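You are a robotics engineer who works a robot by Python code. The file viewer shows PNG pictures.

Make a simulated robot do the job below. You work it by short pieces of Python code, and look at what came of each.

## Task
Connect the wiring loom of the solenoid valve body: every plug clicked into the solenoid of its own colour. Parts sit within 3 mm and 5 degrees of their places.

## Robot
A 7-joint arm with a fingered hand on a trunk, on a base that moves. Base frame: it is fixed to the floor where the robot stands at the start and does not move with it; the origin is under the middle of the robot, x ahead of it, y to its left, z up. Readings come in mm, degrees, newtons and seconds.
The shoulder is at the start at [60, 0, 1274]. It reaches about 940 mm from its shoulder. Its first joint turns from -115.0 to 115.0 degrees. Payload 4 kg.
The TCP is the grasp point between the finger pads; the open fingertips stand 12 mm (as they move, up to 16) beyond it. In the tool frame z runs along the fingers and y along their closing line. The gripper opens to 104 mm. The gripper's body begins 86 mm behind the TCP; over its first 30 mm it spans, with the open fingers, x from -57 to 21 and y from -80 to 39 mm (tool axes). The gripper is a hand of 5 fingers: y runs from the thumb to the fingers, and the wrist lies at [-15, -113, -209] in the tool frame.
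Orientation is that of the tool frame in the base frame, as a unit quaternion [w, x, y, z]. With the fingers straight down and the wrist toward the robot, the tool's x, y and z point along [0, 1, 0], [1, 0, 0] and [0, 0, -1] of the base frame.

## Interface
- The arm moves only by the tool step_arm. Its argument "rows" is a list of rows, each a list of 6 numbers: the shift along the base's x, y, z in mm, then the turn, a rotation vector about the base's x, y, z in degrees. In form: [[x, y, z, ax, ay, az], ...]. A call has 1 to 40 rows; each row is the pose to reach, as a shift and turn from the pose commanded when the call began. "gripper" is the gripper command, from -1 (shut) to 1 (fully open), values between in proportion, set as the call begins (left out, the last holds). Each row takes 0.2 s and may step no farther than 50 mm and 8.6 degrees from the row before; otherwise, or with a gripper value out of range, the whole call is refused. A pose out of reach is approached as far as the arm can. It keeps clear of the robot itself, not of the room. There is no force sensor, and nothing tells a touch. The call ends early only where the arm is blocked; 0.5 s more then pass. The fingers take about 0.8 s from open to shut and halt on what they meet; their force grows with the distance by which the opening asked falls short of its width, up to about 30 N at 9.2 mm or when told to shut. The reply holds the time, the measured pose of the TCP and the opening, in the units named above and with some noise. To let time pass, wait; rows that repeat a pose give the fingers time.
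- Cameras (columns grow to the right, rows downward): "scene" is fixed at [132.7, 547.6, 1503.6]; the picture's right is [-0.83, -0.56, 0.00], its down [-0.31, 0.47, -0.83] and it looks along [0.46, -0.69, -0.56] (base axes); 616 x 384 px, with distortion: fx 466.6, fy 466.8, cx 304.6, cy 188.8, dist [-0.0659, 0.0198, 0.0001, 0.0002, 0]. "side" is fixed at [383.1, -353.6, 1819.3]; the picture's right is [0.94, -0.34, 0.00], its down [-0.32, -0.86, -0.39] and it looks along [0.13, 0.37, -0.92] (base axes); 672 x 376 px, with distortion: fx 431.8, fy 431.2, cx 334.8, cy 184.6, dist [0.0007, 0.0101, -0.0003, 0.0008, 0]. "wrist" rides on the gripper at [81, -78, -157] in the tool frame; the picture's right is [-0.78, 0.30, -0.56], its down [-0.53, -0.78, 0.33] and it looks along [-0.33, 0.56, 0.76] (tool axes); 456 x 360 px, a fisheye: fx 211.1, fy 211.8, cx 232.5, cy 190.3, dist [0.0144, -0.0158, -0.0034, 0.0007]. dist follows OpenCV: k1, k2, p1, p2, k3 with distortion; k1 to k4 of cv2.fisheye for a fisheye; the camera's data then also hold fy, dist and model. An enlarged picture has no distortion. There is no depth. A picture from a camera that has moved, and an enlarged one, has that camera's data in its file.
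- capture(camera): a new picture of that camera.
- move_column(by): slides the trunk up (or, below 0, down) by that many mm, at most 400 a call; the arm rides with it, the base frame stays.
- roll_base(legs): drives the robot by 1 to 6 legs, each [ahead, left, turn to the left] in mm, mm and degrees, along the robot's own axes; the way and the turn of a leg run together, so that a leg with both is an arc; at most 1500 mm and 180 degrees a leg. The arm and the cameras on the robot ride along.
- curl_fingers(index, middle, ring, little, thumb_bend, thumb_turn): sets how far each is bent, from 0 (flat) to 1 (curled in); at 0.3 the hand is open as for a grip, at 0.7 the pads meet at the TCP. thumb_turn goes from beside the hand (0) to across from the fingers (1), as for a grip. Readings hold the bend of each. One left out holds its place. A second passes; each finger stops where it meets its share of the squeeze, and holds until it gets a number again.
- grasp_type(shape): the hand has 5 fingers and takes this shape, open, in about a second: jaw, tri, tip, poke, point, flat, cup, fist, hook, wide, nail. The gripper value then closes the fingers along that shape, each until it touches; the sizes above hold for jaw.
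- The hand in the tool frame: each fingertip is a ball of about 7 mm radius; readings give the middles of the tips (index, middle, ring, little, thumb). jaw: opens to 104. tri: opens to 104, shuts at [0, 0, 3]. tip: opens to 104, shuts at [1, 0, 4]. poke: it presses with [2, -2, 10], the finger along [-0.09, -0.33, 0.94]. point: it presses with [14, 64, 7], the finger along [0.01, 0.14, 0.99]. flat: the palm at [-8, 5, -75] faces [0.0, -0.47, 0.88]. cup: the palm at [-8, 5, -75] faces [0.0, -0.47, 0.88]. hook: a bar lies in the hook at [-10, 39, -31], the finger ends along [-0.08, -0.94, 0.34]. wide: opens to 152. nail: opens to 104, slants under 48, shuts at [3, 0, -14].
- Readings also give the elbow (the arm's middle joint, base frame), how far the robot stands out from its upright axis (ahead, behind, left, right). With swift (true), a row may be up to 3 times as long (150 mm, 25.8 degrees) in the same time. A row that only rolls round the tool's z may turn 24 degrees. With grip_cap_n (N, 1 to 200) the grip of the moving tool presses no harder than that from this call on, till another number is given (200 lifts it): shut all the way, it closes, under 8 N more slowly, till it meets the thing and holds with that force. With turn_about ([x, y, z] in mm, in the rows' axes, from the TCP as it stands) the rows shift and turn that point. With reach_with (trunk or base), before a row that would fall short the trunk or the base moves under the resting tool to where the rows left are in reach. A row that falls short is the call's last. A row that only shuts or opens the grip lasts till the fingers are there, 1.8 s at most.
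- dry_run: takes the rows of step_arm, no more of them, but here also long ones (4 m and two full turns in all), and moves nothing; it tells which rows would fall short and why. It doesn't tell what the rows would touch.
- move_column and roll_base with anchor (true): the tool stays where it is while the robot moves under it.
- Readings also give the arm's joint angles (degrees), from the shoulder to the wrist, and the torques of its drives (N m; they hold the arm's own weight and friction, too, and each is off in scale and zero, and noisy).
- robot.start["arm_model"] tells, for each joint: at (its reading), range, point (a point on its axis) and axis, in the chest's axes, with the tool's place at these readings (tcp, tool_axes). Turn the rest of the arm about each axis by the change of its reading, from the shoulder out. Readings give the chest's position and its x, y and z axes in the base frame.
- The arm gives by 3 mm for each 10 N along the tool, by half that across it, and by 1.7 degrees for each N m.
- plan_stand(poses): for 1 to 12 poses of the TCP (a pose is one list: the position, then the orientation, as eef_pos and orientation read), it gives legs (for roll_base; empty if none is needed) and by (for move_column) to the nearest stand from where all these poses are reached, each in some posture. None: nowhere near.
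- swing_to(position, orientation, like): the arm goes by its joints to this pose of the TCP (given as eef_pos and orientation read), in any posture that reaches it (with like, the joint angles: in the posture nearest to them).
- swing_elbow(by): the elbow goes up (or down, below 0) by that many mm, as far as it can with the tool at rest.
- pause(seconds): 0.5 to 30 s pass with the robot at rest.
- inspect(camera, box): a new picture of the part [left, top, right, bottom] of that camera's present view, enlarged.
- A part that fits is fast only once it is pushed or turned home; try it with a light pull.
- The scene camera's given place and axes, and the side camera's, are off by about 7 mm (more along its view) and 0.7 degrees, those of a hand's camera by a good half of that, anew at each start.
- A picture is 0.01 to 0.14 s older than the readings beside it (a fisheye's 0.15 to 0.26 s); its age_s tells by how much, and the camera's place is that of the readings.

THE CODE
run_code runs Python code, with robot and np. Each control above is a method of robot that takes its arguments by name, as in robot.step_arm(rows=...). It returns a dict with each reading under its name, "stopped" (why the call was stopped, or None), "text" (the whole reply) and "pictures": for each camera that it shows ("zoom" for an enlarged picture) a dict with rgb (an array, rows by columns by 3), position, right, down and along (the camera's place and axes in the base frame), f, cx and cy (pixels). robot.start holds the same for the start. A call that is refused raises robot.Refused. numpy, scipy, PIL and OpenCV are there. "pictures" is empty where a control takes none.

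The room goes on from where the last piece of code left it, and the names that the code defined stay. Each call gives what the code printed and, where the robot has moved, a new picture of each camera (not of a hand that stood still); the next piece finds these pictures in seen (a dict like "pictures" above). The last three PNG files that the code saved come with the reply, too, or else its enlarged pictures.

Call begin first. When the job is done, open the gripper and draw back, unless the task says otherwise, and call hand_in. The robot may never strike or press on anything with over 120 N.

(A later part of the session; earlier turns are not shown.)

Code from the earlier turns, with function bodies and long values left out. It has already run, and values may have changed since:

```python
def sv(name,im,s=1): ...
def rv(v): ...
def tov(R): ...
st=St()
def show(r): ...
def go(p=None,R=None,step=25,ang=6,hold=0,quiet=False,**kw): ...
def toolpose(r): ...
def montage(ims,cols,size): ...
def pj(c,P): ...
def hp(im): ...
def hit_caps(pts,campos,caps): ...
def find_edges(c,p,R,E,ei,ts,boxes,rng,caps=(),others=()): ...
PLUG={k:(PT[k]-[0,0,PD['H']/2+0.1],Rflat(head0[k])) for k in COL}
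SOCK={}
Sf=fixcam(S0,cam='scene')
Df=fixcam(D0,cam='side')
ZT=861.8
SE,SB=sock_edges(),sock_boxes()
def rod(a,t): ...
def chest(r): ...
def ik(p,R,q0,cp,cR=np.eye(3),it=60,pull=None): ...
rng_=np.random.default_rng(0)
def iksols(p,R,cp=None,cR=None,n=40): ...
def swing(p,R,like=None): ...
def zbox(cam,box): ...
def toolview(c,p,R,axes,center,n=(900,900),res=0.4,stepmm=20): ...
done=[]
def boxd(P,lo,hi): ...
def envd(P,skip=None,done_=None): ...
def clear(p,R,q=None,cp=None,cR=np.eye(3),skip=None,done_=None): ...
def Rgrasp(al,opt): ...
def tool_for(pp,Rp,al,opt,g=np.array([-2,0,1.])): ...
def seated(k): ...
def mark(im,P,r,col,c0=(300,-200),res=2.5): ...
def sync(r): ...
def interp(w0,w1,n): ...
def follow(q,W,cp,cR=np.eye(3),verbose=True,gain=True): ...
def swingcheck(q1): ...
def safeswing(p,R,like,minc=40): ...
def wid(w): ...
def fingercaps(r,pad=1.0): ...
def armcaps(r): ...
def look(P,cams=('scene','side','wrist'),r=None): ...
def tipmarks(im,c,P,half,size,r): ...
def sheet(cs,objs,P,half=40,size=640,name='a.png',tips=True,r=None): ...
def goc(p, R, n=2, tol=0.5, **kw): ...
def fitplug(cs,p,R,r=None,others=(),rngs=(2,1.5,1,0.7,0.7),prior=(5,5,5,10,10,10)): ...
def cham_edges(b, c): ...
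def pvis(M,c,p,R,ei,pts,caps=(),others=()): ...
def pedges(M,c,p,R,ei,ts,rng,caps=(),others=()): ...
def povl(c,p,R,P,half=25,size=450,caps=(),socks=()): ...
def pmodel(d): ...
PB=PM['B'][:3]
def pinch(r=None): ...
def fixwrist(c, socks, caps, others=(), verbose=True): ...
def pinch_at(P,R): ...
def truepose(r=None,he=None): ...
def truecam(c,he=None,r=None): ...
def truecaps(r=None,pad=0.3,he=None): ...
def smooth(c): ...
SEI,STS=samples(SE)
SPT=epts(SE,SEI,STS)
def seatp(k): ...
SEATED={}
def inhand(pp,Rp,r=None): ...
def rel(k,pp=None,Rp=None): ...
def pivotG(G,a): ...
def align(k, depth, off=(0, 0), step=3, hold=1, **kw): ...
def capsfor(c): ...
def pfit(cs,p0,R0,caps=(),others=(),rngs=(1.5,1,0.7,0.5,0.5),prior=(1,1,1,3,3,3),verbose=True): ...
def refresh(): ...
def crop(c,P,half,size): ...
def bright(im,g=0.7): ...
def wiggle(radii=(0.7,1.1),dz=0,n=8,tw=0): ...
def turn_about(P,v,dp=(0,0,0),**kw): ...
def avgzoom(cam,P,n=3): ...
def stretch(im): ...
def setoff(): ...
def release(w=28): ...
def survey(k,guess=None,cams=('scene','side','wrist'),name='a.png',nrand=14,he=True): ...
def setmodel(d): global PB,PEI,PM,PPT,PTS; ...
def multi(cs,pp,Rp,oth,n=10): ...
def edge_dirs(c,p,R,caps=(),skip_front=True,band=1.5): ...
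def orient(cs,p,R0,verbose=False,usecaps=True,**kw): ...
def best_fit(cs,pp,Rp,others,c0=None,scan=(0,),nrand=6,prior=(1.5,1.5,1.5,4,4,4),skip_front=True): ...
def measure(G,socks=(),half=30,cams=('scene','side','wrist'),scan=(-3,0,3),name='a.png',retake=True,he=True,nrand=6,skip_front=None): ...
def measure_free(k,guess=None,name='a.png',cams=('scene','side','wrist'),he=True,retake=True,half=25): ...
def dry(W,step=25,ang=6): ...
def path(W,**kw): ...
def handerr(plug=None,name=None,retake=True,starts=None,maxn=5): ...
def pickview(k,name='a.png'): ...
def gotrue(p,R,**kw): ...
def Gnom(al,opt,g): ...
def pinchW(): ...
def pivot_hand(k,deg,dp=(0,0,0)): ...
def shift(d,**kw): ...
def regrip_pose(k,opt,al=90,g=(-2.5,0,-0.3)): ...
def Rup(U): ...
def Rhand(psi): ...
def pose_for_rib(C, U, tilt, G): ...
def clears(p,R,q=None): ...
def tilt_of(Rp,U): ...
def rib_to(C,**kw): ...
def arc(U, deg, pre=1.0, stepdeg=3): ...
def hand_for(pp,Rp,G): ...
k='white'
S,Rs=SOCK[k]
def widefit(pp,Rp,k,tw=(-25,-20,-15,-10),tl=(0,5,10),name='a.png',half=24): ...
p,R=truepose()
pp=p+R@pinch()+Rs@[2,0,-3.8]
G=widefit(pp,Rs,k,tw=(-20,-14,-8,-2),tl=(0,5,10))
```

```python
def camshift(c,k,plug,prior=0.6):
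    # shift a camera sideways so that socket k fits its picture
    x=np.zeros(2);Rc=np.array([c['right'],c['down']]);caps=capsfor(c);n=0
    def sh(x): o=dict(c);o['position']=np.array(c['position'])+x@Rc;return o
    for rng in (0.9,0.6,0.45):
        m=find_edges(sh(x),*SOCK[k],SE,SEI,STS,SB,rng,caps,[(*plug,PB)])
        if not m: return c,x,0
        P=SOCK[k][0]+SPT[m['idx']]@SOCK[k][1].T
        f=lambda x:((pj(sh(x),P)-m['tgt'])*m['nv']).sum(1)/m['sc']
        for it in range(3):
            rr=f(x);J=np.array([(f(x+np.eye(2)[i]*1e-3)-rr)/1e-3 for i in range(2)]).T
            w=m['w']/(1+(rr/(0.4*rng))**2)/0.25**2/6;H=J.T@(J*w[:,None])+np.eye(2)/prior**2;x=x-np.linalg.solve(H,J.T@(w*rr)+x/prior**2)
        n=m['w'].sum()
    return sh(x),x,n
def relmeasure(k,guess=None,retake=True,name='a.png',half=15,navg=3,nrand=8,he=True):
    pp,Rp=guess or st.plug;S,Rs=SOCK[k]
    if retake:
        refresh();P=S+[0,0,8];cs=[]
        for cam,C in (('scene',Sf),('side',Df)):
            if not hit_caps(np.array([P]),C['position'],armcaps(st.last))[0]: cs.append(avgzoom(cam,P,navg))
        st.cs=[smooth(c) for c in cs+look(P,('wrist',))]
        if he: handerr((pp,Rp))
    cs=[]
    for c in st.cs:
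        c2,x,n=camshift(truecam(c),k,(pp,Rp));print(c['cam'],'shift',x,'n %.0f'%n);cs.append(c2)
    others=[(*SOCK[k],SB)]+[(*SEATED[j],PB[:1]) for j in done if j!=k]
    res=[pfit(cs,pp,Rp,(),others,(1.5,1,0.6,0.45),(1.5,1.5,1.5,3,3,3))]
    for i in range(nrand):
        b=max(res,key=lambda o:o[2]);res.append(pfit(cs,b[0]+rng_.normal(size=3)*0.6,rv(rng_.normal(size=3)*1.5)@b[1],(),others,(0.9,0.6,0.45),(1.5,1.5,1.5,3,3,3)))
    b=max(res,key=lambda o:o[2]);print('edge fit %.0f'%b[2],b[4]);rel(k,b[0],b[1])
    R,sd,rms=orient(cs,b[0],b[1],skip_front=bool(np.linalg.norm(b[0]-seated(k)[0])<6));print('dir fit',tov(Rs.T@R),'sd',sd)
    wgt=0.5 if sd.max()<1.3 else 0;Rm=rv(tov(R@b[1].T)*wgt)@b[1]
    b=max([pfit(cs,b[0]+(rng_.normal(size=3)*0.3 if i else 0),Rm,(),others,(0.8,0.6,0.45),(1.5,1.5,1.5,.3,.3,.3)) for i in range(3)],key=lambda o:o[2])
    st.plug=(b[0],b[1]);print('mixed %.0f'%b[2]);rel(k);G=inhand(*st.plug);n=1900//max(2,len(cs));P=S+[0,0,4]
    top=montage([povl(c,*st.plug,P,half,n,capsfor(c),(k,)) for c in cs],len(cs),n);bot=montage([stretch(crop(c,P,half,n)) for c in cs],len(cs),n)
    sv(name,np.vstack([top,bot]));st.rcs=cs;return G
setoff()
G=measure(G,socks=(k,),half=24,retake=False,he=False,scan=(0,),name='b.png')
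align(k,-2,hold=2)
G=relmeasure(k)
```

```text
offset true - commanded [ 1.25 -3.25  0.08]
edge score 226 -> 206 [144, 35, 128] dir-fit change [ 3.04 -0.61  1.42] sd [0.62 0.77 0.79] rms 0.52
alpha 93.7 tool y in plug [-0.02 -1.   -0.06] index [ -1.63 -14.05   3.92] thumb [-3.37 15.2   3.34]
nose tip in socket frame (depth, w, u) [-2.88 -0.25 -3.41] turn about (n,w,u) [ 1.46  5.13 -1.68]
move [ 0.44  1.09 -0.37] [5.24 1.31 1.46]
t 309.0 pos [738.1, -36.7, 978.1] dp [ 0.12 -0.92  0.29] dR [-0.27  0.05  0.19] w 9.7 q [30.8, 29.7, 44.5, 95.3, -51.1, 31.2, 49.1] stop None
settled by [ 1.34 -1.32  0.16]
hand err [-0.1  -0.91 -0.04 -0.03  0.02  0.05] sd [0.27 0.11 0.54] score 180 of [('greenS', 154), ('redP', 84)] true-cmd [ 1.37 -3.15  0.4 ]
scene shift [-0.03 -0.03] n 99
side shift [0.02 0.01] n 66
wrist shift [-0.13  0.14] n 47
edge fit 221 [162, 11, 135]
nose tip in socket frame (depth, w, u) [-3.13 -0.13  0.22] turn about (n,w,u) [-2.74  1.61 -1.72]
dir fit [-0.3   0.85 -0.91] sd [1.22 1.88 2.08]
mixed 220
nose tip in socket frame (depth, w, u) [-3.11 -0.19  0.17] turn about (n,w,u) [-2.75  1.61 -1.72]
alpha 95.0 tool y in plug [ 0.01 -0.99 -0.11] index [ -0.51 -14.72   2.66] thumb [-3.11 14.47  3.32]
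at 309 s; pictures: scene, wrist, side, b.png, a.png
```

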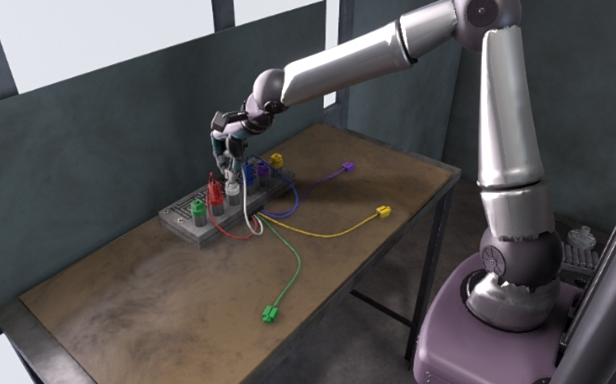

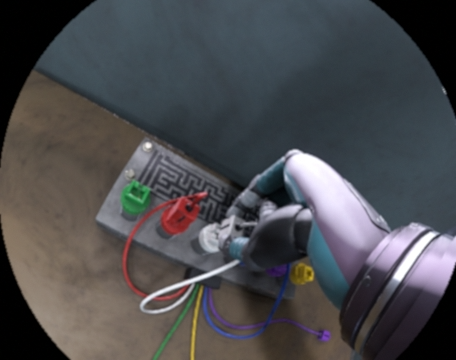

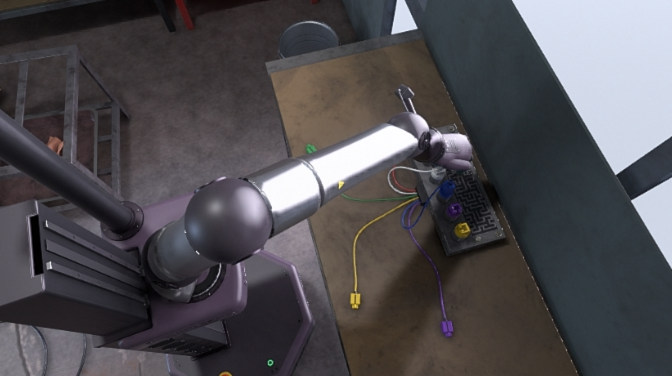

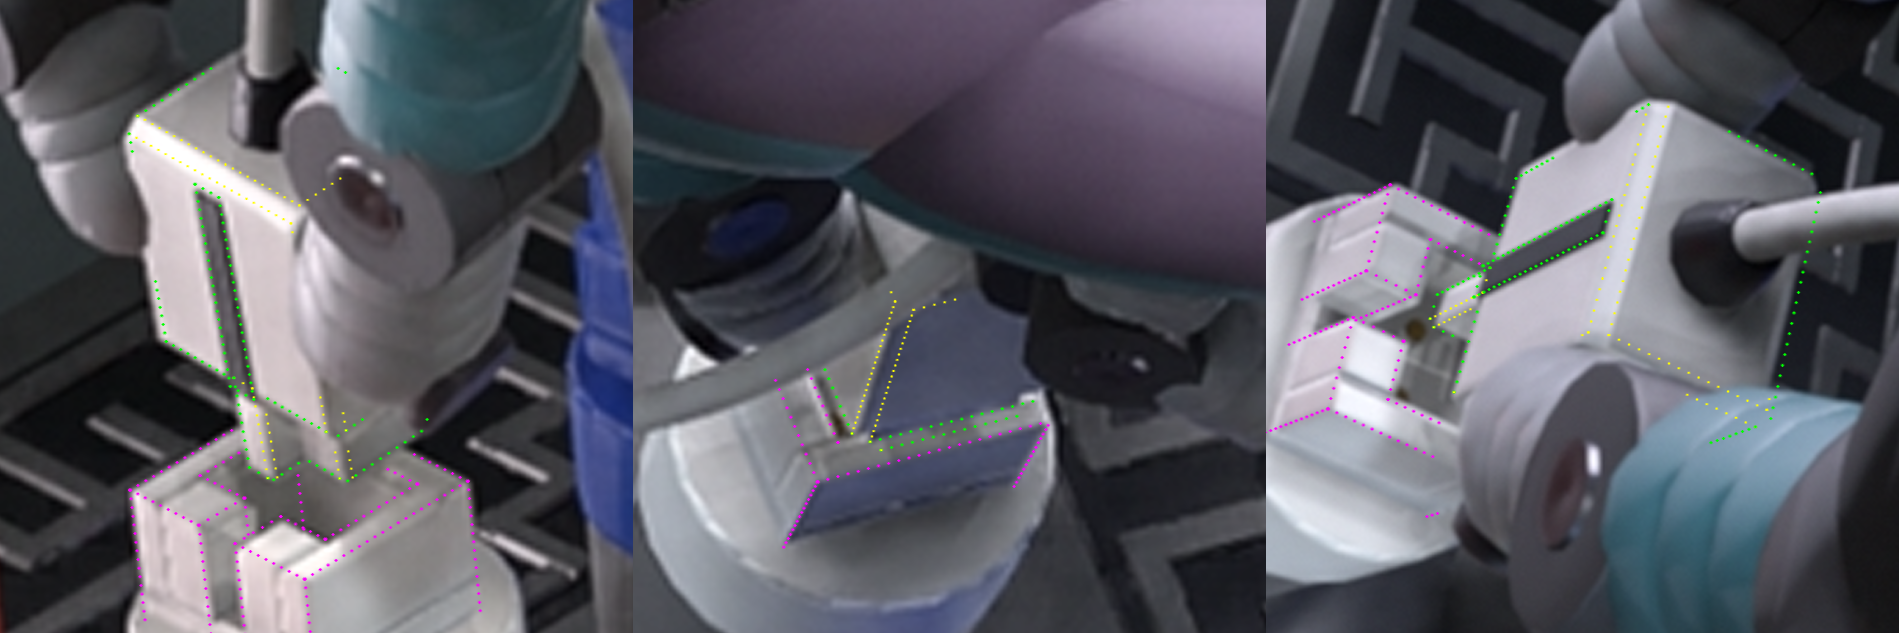

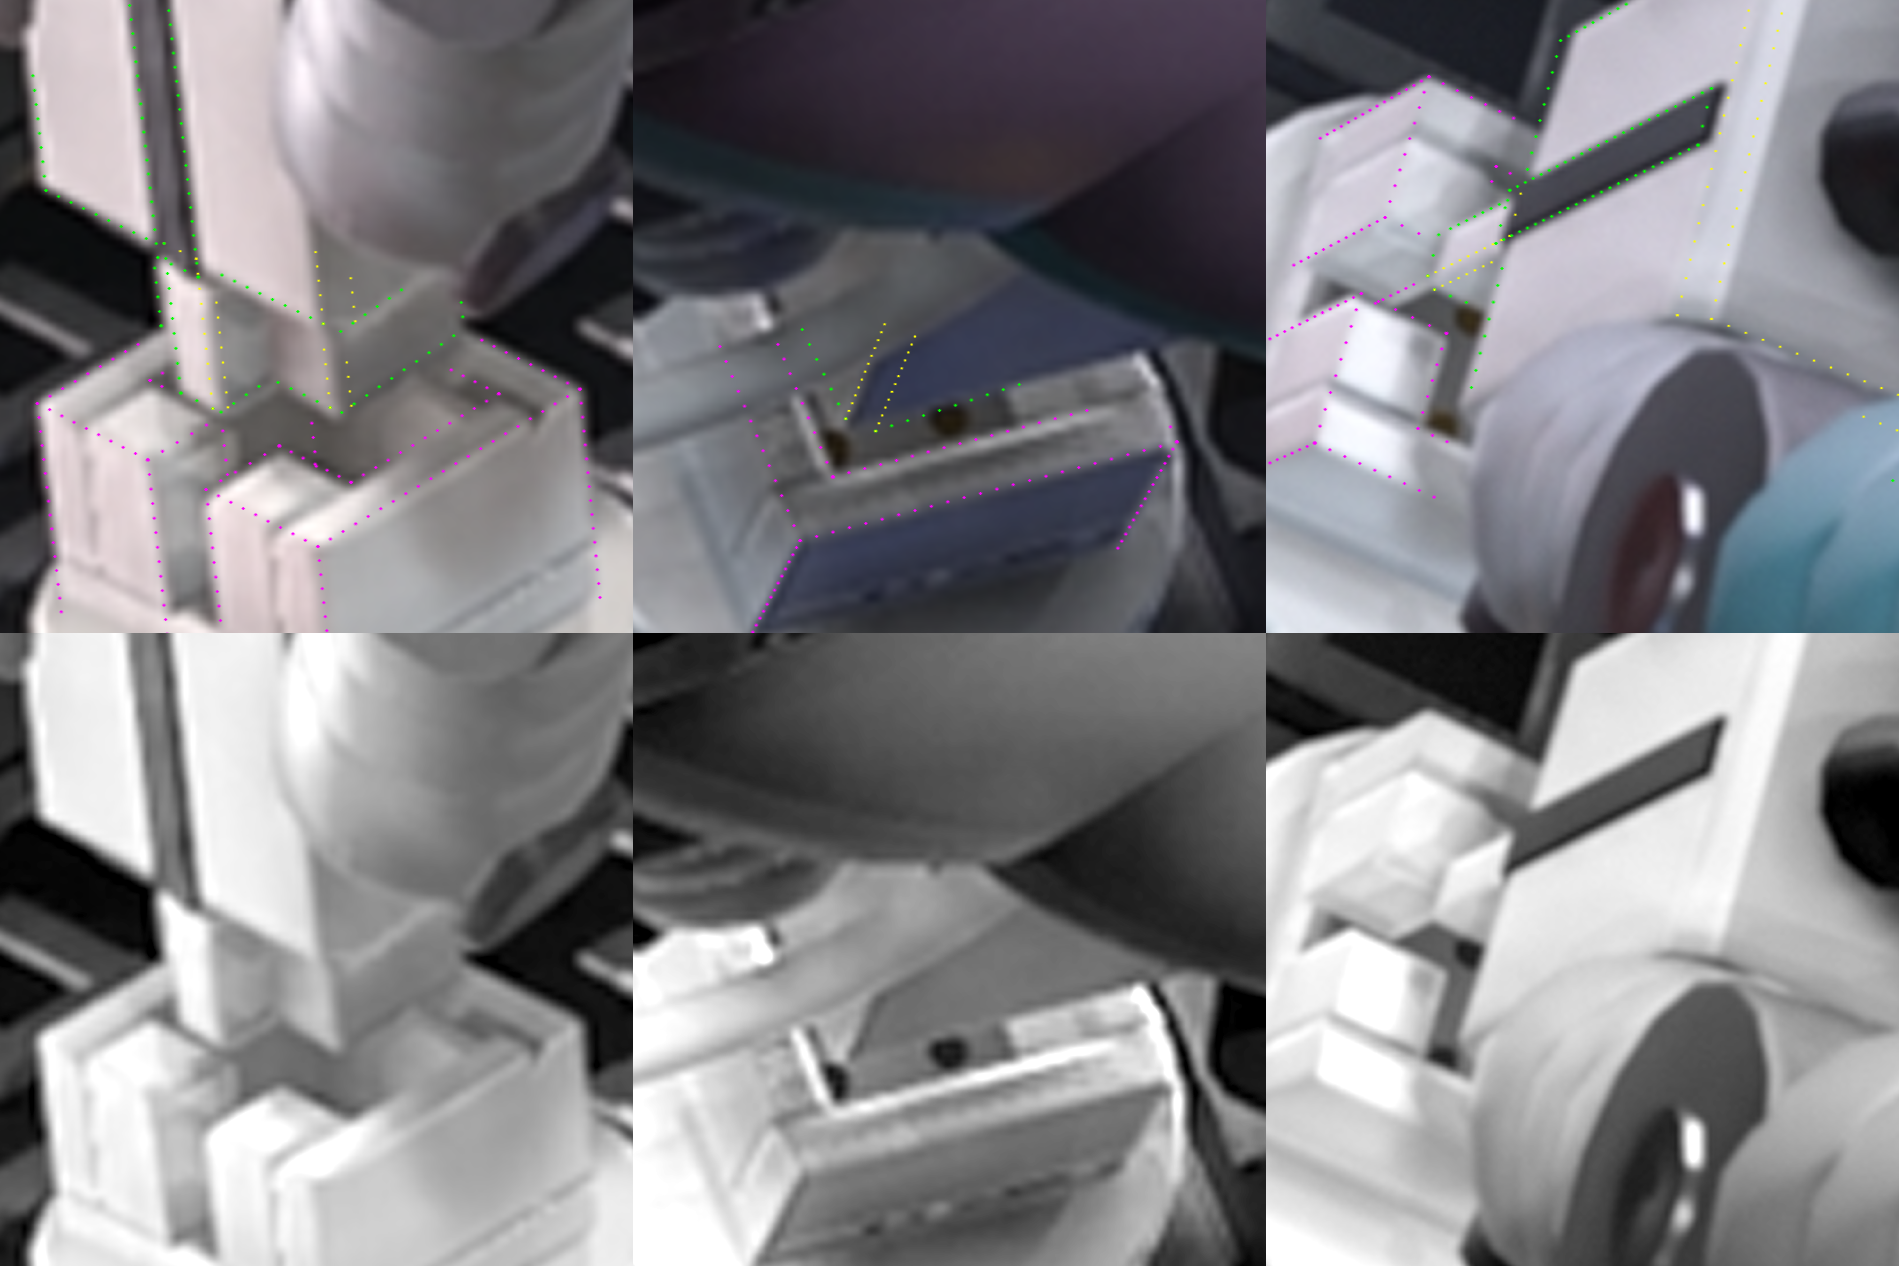

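```python
setoff()
st.plug=(st.plug[0]+[0,0,0.15],Rs@rv([-1.6,1.2,-1.3]))
pp,Rp=st.plug;tip=Rs.T@(pp+Rp@[18.8,0,0]-S);st.plug=(pp+Rs@(np.array([-3.25,-0.17,0.17])-tip),Rp)
align(k,-1.0,off=(0,0.1),hold=2)
shift(np.array([0,0,-3.6]),step=0.8,hold=2)
print(st.last['fingertips'][0],st.last['fingertips'][4])
st.off=st.off+[0,0,1.0]
G=relmeasure(k,guess=(S+Rs@[1.2-18.8,0,0],Rs))
```

```text
offset true - commanded [ 1.37 -3.15  0.4 ]
move [ 0.44 -0.58 -2.15] [ 1.29  1.21 -1.6 ]
t 309.9 pos [739.0, -38.3, 976.2] dp [ 0.58 -1.94  0.53] dR [ 0.08 -0.02  0.47] w 9.9 q [31.2, 30.6, 45.0, 94.3, -49.4, 32.3, 48.9] stop None
t 311.6 pos [737.7, -39.7, 974.3] dp [-0.72 -3.34  2.23] dR [-0.15  0.09  0.22] w 10.4 q [30.9, 30.8, 44.5, 94.4, -49.8, 32.2, 49.3] stop None
[11.8, 10.0, 3.9] [-8.5, -10.1, 1.5]
settled by [1.11 1.43 0.44]
hand err [ 0.04 -2.21  0.21 -0.02  0.03  0.05] sd [0.27 0.1  0.57] score 164 of [('greenS', 148), ('redP', 79)] true-cmd [ 0.43 -4.12  2.89]
scene shift [-0.04 -0.19] n 101
side shift [ 0.08 -0.05] n 20
wrist shift [-0.25 -0.13] n 39
edge fit 69 [57, 52]
nose tip in socket frame (depth, w, u) [ 0.9  -1.02  0.53] turn about (n,w,u) [-3.97 -1.45 -1.58]
dir fit [-8.14  0.37  2.55] sd [2.97 3.48 3.14]
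mixed 71
nose tip in socket frame (depth, w, u) [ 1.19 -1.02  0.4 ] turn about (n,w,u) [-3.97 -1.44 -1.58]
alpha 93.4 tool y in plug [ 0.02 -0.99 -0.16] index [-3.28 -9.79 13.06] thumb [-5.01 13.29 -3.86]
at 312 s; pictures: scene, wrist, side, a.png
```

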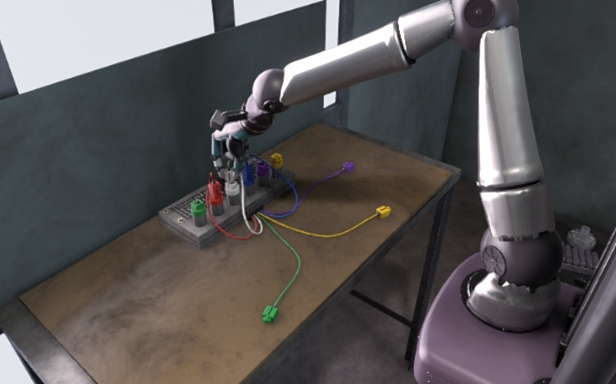

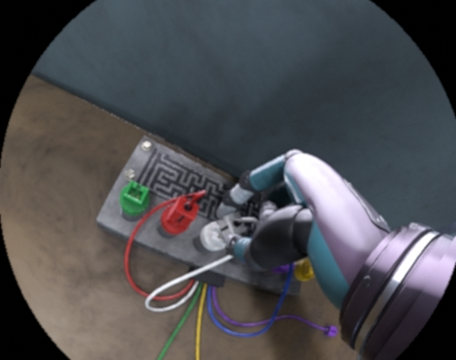

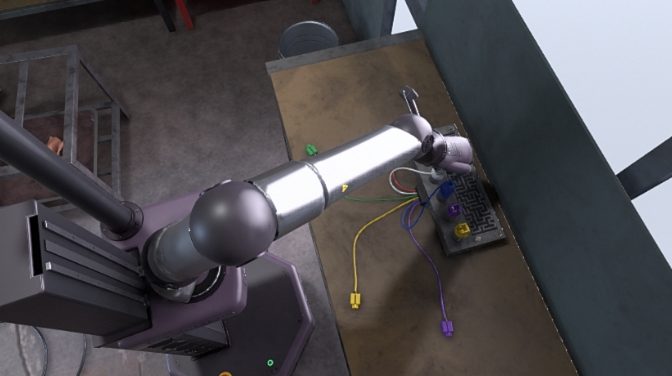

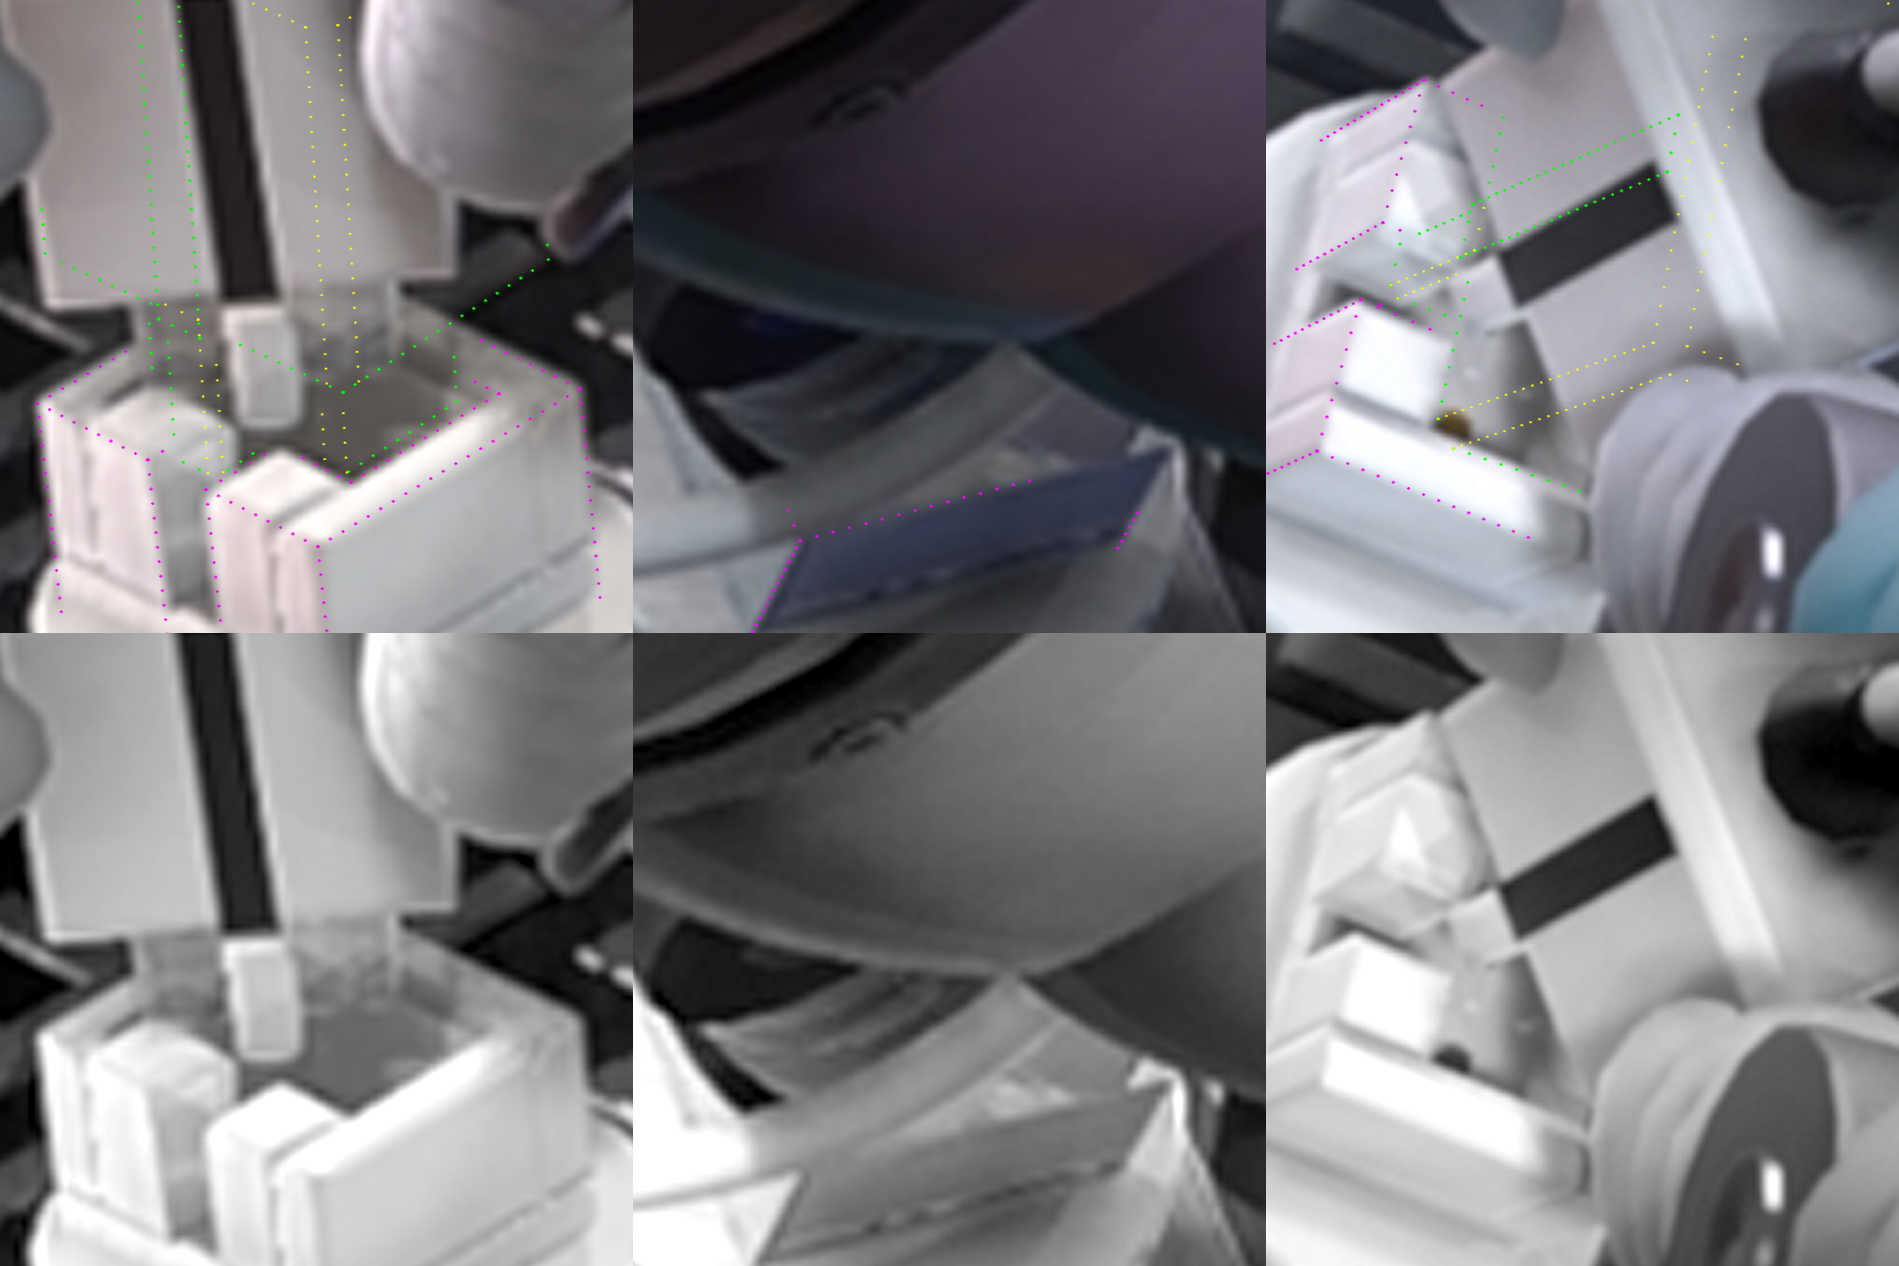

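```python
def tips(r=None):
    r=r or st.last;print(r['t'],r['eef_pos'],'idx',r['fingertips'][0],'th',r['fingertips'][4],'w',r['grip_width'],'bend',r['bend'])
tips()
go(st.p+[0,0,2.5],step=1.3,hold=1,quiet=True,gripper=-1,grip_cap_n=12);tips()
go(st.p+[0,0,3],step=1.5,hold=2,quiet=True);tips()
go(gripper=-1,grip_cap_n=9,hold=3,quiet=True);tips()
go(st.p+[0,0,2],step=1.5,hold=2,quiet=True);tips()
st.off=np.array([1.4,-3.1,0.3]);st.he=np.r_[st.p+st.off-toolpose(st.last)[0],0,0,0]
refresh();pp=S+[0,0,24];st.cs=[smooth(c) for c in look(pp+[0,0,-8])];handerr((pp,Rs))
p,R=truepose();pp=p+R@pinch()+Rs@[2,0,-3.3]
G=widefit(pp,Rs,k,tw=(-45,-30,-20,-10,-2),tl=(0,7))
```

```text
311.6 [738.8051794640494, -38.27330697572036, 974.7393045524078] idx [11.8, 10.0, 3.9] th [-8.5, -10.1, 1.5] w 10.4 bend [0.67, 1.0, 1.0, 1.0, 0.67, 1.0]
313.0 [739.0, -38.1, 976.0] idx [1.1, 13.9, 4.9] th [-2.4, -13.7, 4.3] w 9.1 bend [0.63, 1.0, 1.0, 1.0, 0.68, 1.0]
314.1 [738.2, -38.0, 977.6] idx [1.1, 13.9, 4.9] th [-1.5, -15.0, 3.7] w 9.1 bend [0.63, 1.0, 1.0, 1.0, 0.67, 1.0]
315.2 [738.3, -38.2, 977.6] idx [1.1, 13.9, 4.9] th [-1.5, -15.0, 3.7] w 8.6 bend [0.63, 0.99, 1.0, 1.0, 0.67, 1.0]
316.1 [738.4, -38.3, 980.2] idx [1.1, 13.9, 4.9] th [-1.3, -15.0, 3.8] w 8.6 bend [0.63, 0.99, 1.0, 1.0, 0.67, 1.0]
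hand err [ 0.95 -0.84  0.22 -0.02  0.02  0.03] sd [0.27 0.11 0.58] score 161 of [('greenS', 147), ('redP', 78)] true-cmd [ 1.09 -2.67  0.89]
score 200.78028478745637 [139, 18, 114]
alpha 96.0 tool y in plug [-0.02 -1.   -0.01] index [ -2.62 -12.7    5.34] thumb [-3.   16.23  3.11]
nose tip in socket frame (depth, w, u) [-3.96  0.67 -0.54] turn about (n,w,u) [4.55 1.1  0.88]
at 316 s; pictures: scene, wrist, side, a.png
```

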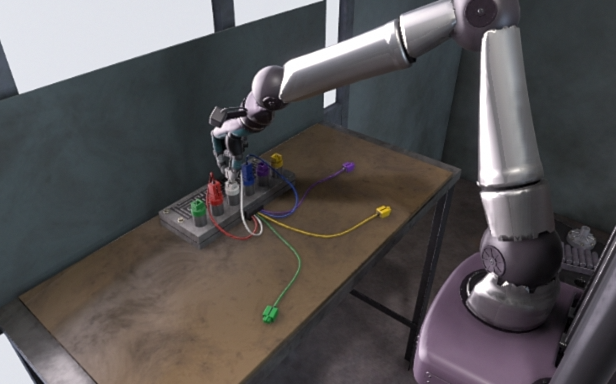

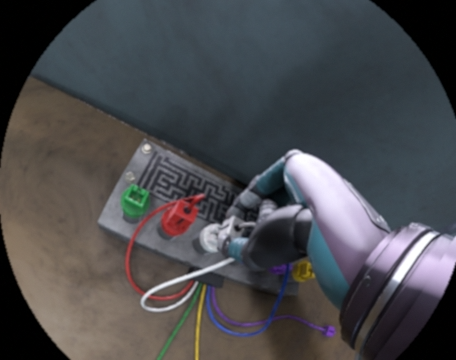

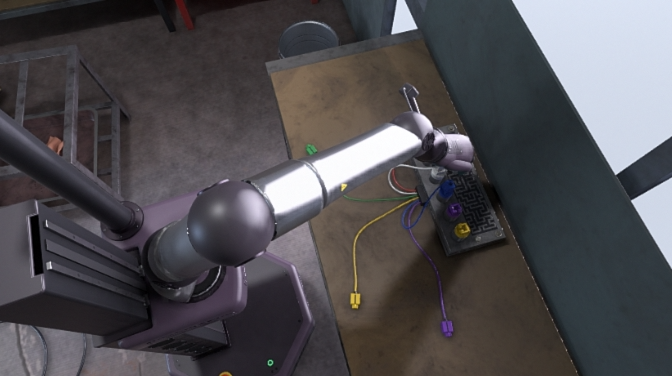

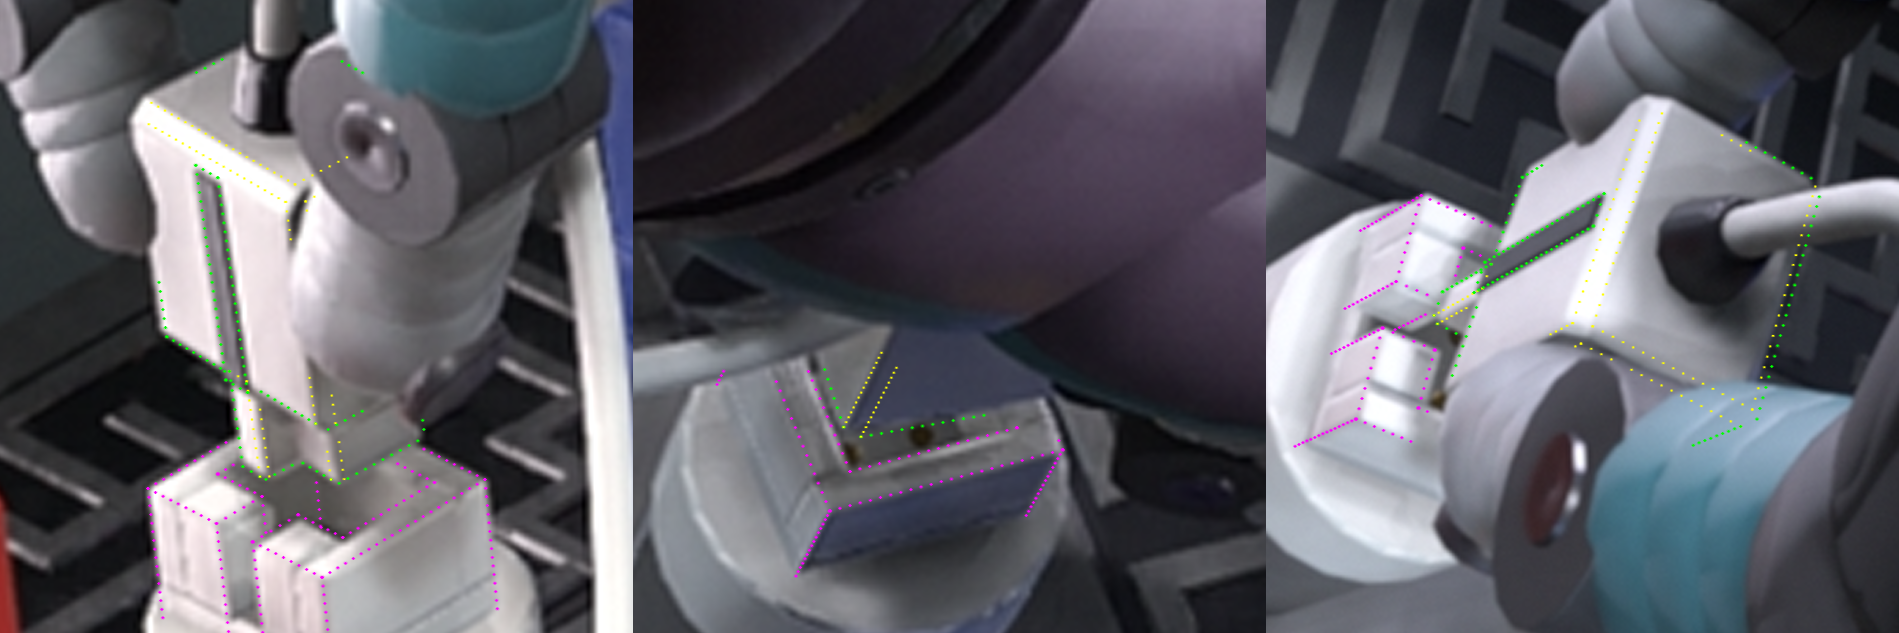

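```python
setoff()
pp0,Rp0=PLUG['white'];pp0=pp0+np.array([10,-18,0.]);n_=Rp0[:,0]
Rpk=Rp0@Rgrasp(38,'B')
print('alpha now',inhand(*st.plug) and '')
W=[(st.p+[-15,0,35],st.R),(np.array([660,30,1030.]),Rhand(10)),(np.array([605,130,990.]),Rhand(23)),(np.array([pp0[0],pp0[1],940.])+n_*5,Rpk)]
cp,cR=chest(st.last);follow(st.last['joint angles'],[(st.p,st.R)]+W,cp,cR)
path(W,step=15,ang=4);tips()
go(st.p+[0,0,-32],step=10,hold=2)
st.off=np.array([1.6,-2.0,0]);st.he=np.r_[st.p+st.off-toolpose(st.last)[0],0,0,0]
G=measure(G,he=False,scan=(-12,-6,0,6),half=35)
```

```text
offset true - commanded [ 1.09 -2.67  0.89]
alpha 96.0 tool y in plug [-0.02 -1.   -0.01] index [ -2.62 -12.7    5.34] thumb [-3.   16.23  3.11]
alpha now 
[ 723.  -36. 1015.] [ 32.  24.  44.  94. -39.  35.  42.] clear (37.1, 'red', 5) margin 42 maxstep 3
[ 660.   30. 1030.] [ 30.  14.  45. 102. -21.  32.  16.] clear (51.0, 'red', 5) margin 32 maxstep 4
[605. 130. 990.] [  7.  12.  33. 110. -17.  24.  14.] clear (84.3, 'red', 5) margin 30 maxstep 4
[573. 188. 940.] [ 38.  40.  65. 116.  23.  10. -23.] clear (75.3, 'table', 15) margin 30 maxstep 7
t 317.2 pos [724.3, -38.2, 1014.6] dp [ 0.88 -1.84  0.03] dR [0.01 0.07 0.39] w 8.6 q [36.0, 26.5, 50.4, 94.1, -44.1, 36.5, 44.5] stop None
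t 319.2 pos [660.5, 28.9, 1029.4] dp [ 0.5 -1.1 -0.6] dR [-0.1   0.24  0.07] w 8.6 q [44.3, 20.5, 65.5, 102.1, -37.2, 35.8, 27.7] stop None
t 321.6 pos [604.9, 127.9, 989.9] dp [-0.1 -2.1 -0.1] dR [-0.19  0.13  0.  ] w 8.6 q [31.7, 19.3, 63.8, 109.9, -41.2, 28.8, 33.0] stop None
t 324.1 pos [574.0, 185.9, 941.5] dp [ 0.5  -2.29  1.5 ] dR [-0.05 -0.01  0.  ] w 8.6 q [43.3, 48.0, 73.9, 116.1, -31.9, 11.2, 26.8] stop None
324.1 [574.0, 185.9, 941.5] idx [1.1, 13.9, 4.9] th [-1.3, -15.0, 3.8] w 8.6 bend [0.63, 0.99, 1.0, 1.0, 0.67, 1.0]
t 325.4 pos [573.1, 186.5, 907.7] dp [-0.4  -1.69 -0.3 ] dR [0.01 0.08 0.02] w 8.6 q [39.9, 50.0, 68.2, 117.0, -33.4, 6.4, 25.7] stop None
settled by [-0.05 -1.25  0.85]
edge score 231 -> 219 [188, 12, 97] dir-fit change [ 1.2   1.37 -0.26] sd [1.04 1.18 0.48] rms 0.52
alpha 96.1 tool y in plug [ 0.   -1.    0.01] index [ -3.59 -12.     5.91] thumb [-4.51 16.86  3.03]
at 325 s; pictures: scene, wrist, side, a.png
```

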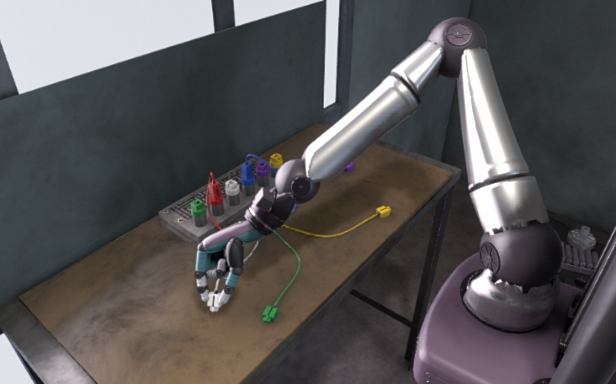

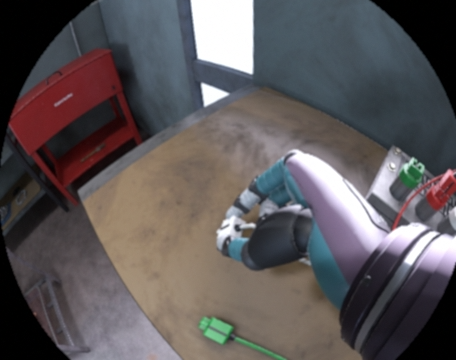

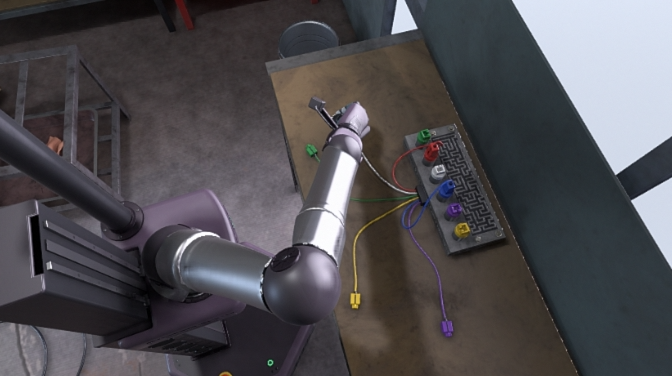

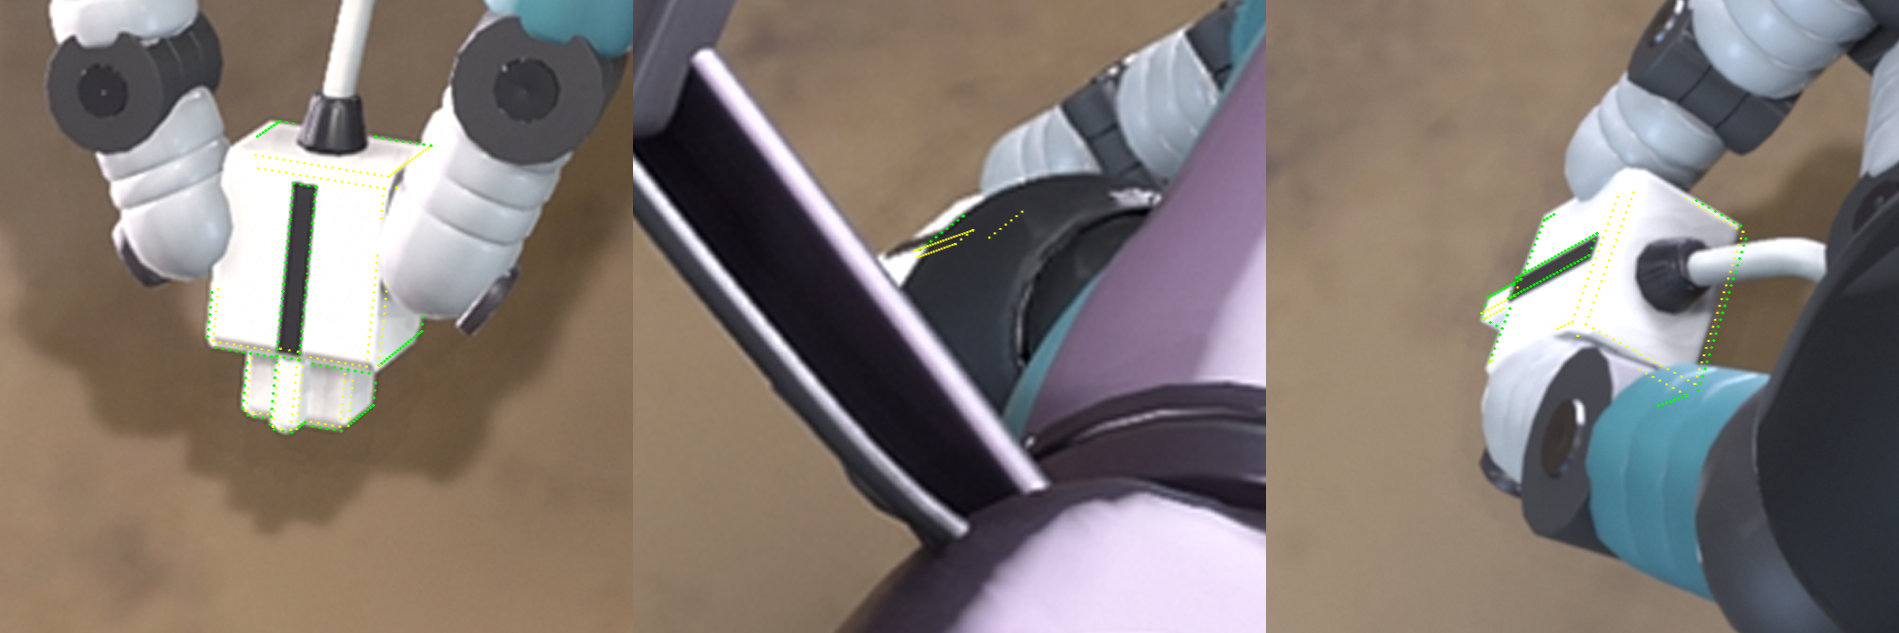

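```python
pp,Rp=st.plug;pitch=np.degrees(np.arcsin(-Rp[2,0]));C=pp+Rp@[18.83,0,-4.54];print('pitch',pitch,C,ZT)
go(gripper=-1,grip_cap_n=7,hold=1,quiet=True)
shift(np.array([0,0,ZT+2-C[2]]),step=5,hold=1)
shift(np.array([0,0,-2.3]),step=1,hold=1)
pp,Rp=st.plug;P0=pinchW();w=Rp[:,1].copy();w[2]=0;w/=np.linalg.norm(w)
C=pp+Rp@[18.83,0,-4.54];rows=[];a1=pitch-21.6
for t in np.linspace(0,1,13)[1:]:
    Q=rv(-w*a1*t);rows.append(np.r_[Q@(P0-C)+C-P0+[0,0,-1.0*min(1,t*4)],0,0,0])
P1=Q@(P0-C)+C;C2=Q@(pp+Rp@[10.97,0,-7.65]-C)+C;print(C2)
for t in np.linspace(0,1,7)[1:]:
    Q=rv(-w*21.6*t);rows.append(np.r_[Q@(P1-C2)+C2-P0+[0,0,-1.0],0,0,0])
print(np.array(rows)[[5,11,-1],:3],(P0+rows[-1][:3])[2]-ZT)
r=robot.step_arm(rows=[[float(x) for x in q] for q in rows+[rows[-1]]*2]);st.p=st.p+rows[-1][:3];st.last=r;show(r);tips()
G=measure(Gnom(40,'B',(-3,0,3.5)),he=False,scan=(-4,0,4,10,16),half=35)
print(st.plug[0],st.plug[1].T)
```

```text
pitch 57.924021997689756 [573.87 192.17 881.18] 861.8
t 327.3 pos [573.4, 186.4, 891.1] dp [-0.1  -1.79  0.48] dR [0.01 0.08 0.02] w 7.5 q [38.2, 51.2, 65.2, 117.2, -34.1, 4.1, 25.0] stop None
t 328.3 pos [574.6, 186.3, 888.7] dp [ 1.1  -1.89  0.38] dR [ 0.13 -0.    0.08] w 7.5 q [37.9, 51.5, 64.7, 117.2, -34.2, 3.6, 24.9] stop None
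[577.18 184.4  861.5 ]
[[  2.83  -6.7   -3.58]
 [  5.21 -12.33  -8.3 ]
 [  7.36 -17.4  -12.92]] 10.832978943258809
t 332.4 pos [580.2, 169.7, 876.4] dp [-0.66 -1.09  1.  ] dR [0.28 0.03 0.07] w 8.5 q [40.5, 55.1, 64.9, 116.5, -35.9, 4.8, 22.3] stop None
332.4 [580.2, 169.7, 876.4] idx [-0.2, 13.6, 5.3] th [0.2, -15.2, 4.6] w 8.5 bend [0.63, 1.0, 1.0, 1.0, 0.67, 1.0]
settled by [ 2.22 -0.96  0.67]
edge score 266 -> 249 [211, 65, 52] dir-fit change [ 1.17  1.54 -0.19] sd [0.62 1.06 0.3 ] rms 0.28
alpha 46.6 tool y in plug [-0.01 -1.    0.  ] index [ -2.69 -13.5    3.06] thumb [-2.76 15.31  3.75]
[582.39 173.3  869.72] [[-0.4   0.9  -0.14]
 [-0.91 -0.41  0.  ]
 [-0.06  0.13  0.99]]
at 332 s; pictures: scene, wrist, side, a.png
```

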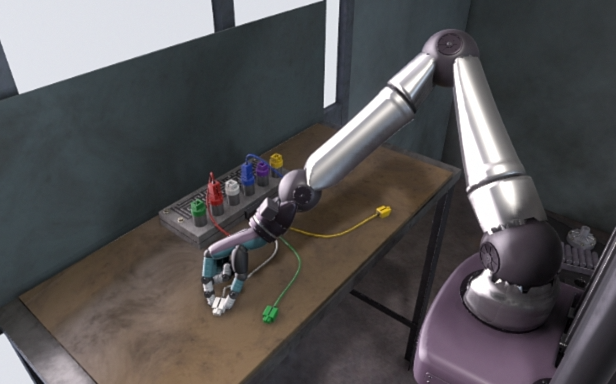

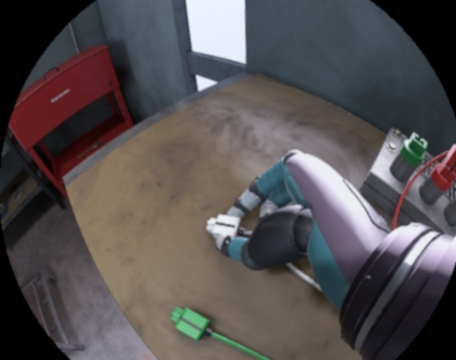

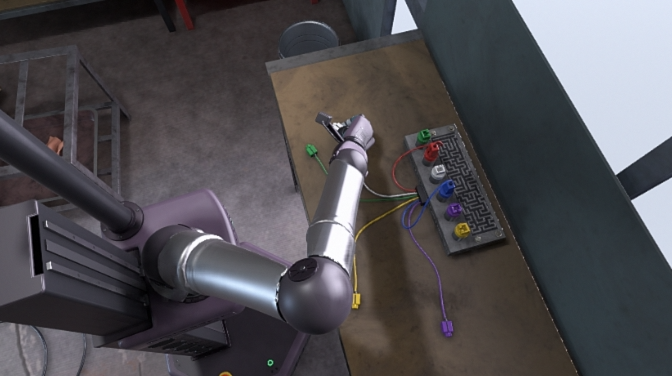

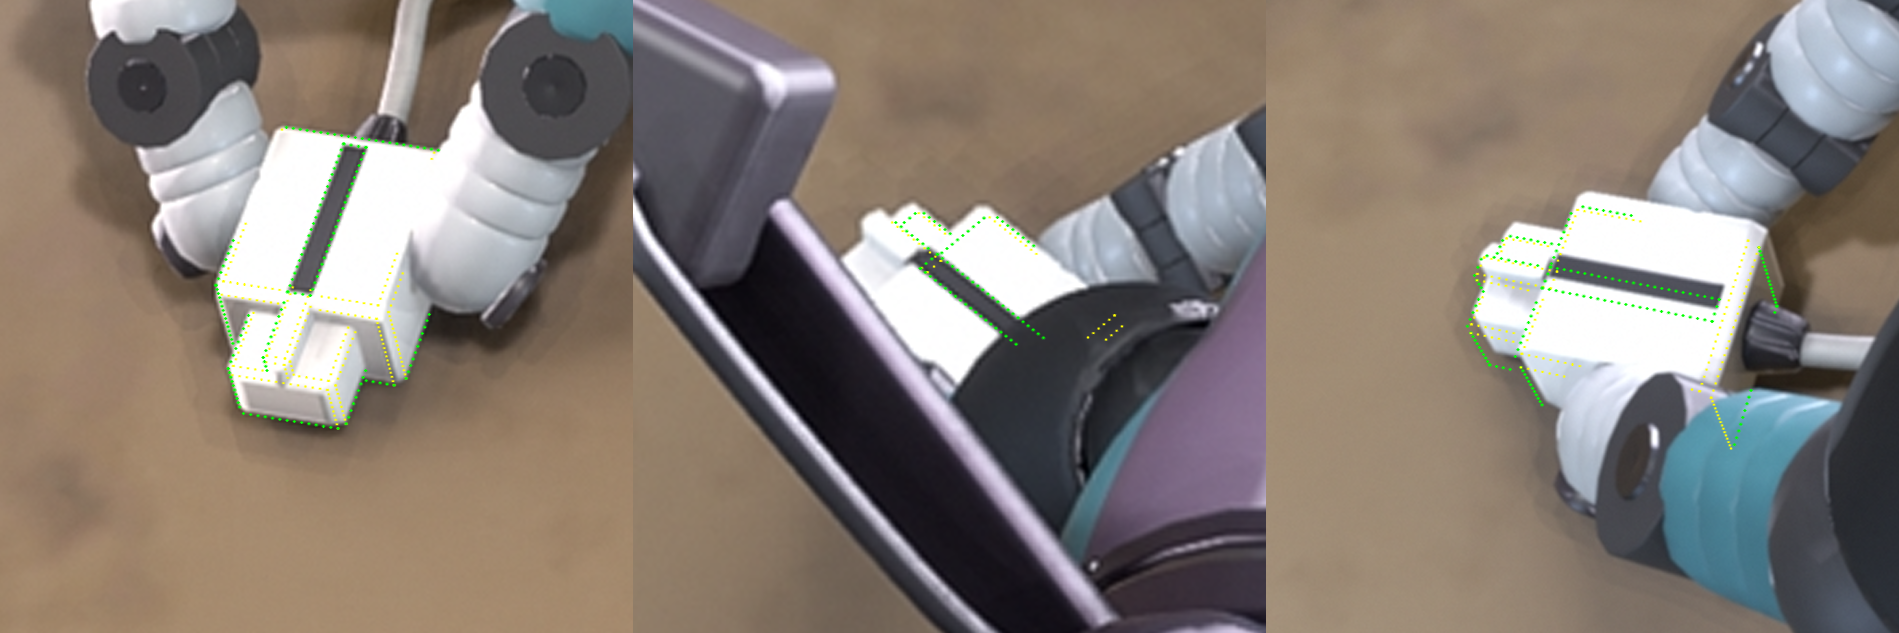

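```python
go(st.p+[0,0,-1.0],hold=1,quiet=True)
release(33)
go(hold=4,quiet=True);tips()
def fit_lying(k,guess,name='a.png',navg=2):
    pp,Rp=guess;cs=[]
    for cam,C in (('scene',Sf),('side',Df)):
        if not hit_caps(np.array([pp]),C['position'],armcaps(st.last))[0]: cs.append(smooth(avgzoom(cam,pp,navg)))
    hd=np.degrees(np.arctan2(Rp[1,0],Rp[0,0]));res=[]
    def Rf(h): n=np.array([np.cos(np.radians(h)),np.sin(np.radians(h)),0]);u=np.array([0,0,1.]);return np.c_[n,np.cross(u,n),u]
    for dh in (-8,-4,0,4,8):
        res.append(pfit(cs,np.r_[pp[:2],869.8],Rf(hd+dh),(),[],(2.5,1.5,1,0.6),(2,2,2,3,3,3)))
    b=max(res,key=lambda o:o[2]);print('score',b[2],b[4],b[0],b[1].T)
    sv(name,montage([povl(c,b[0],b[1],b[0],30,700,capsfor(c),()) for c in cs],2,700));return b[0],b[1],Rf
pp,Rp,Rf=fit_lying('white',st.plug)
```

```text
soft [-0.5, 15.1, 4.8] [-0.1, -15.0, 5.1] 6.8
open [2.0, 24.3, 4.3] [-0.1, -24.2, 2.0] 36.0
340.3 [581.3, 169.2, 874.6] idx [2.0, 24.3, 4.3] th [-0.1, -24.2, 2.0] w 36.0 bend [0.57, 0.93, 0.95, 0.96, 0.57, 1.0]
score 215.7006660706519 [231, 68] [583.42 174.22 870.86] [[-0.62  0.79 -0.01]
 [-0.79 -0.62 -0.02]
 [-0.02 -0.    1.  ]]
at 340 s; pictures: scene, wrist, side, a.png
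```

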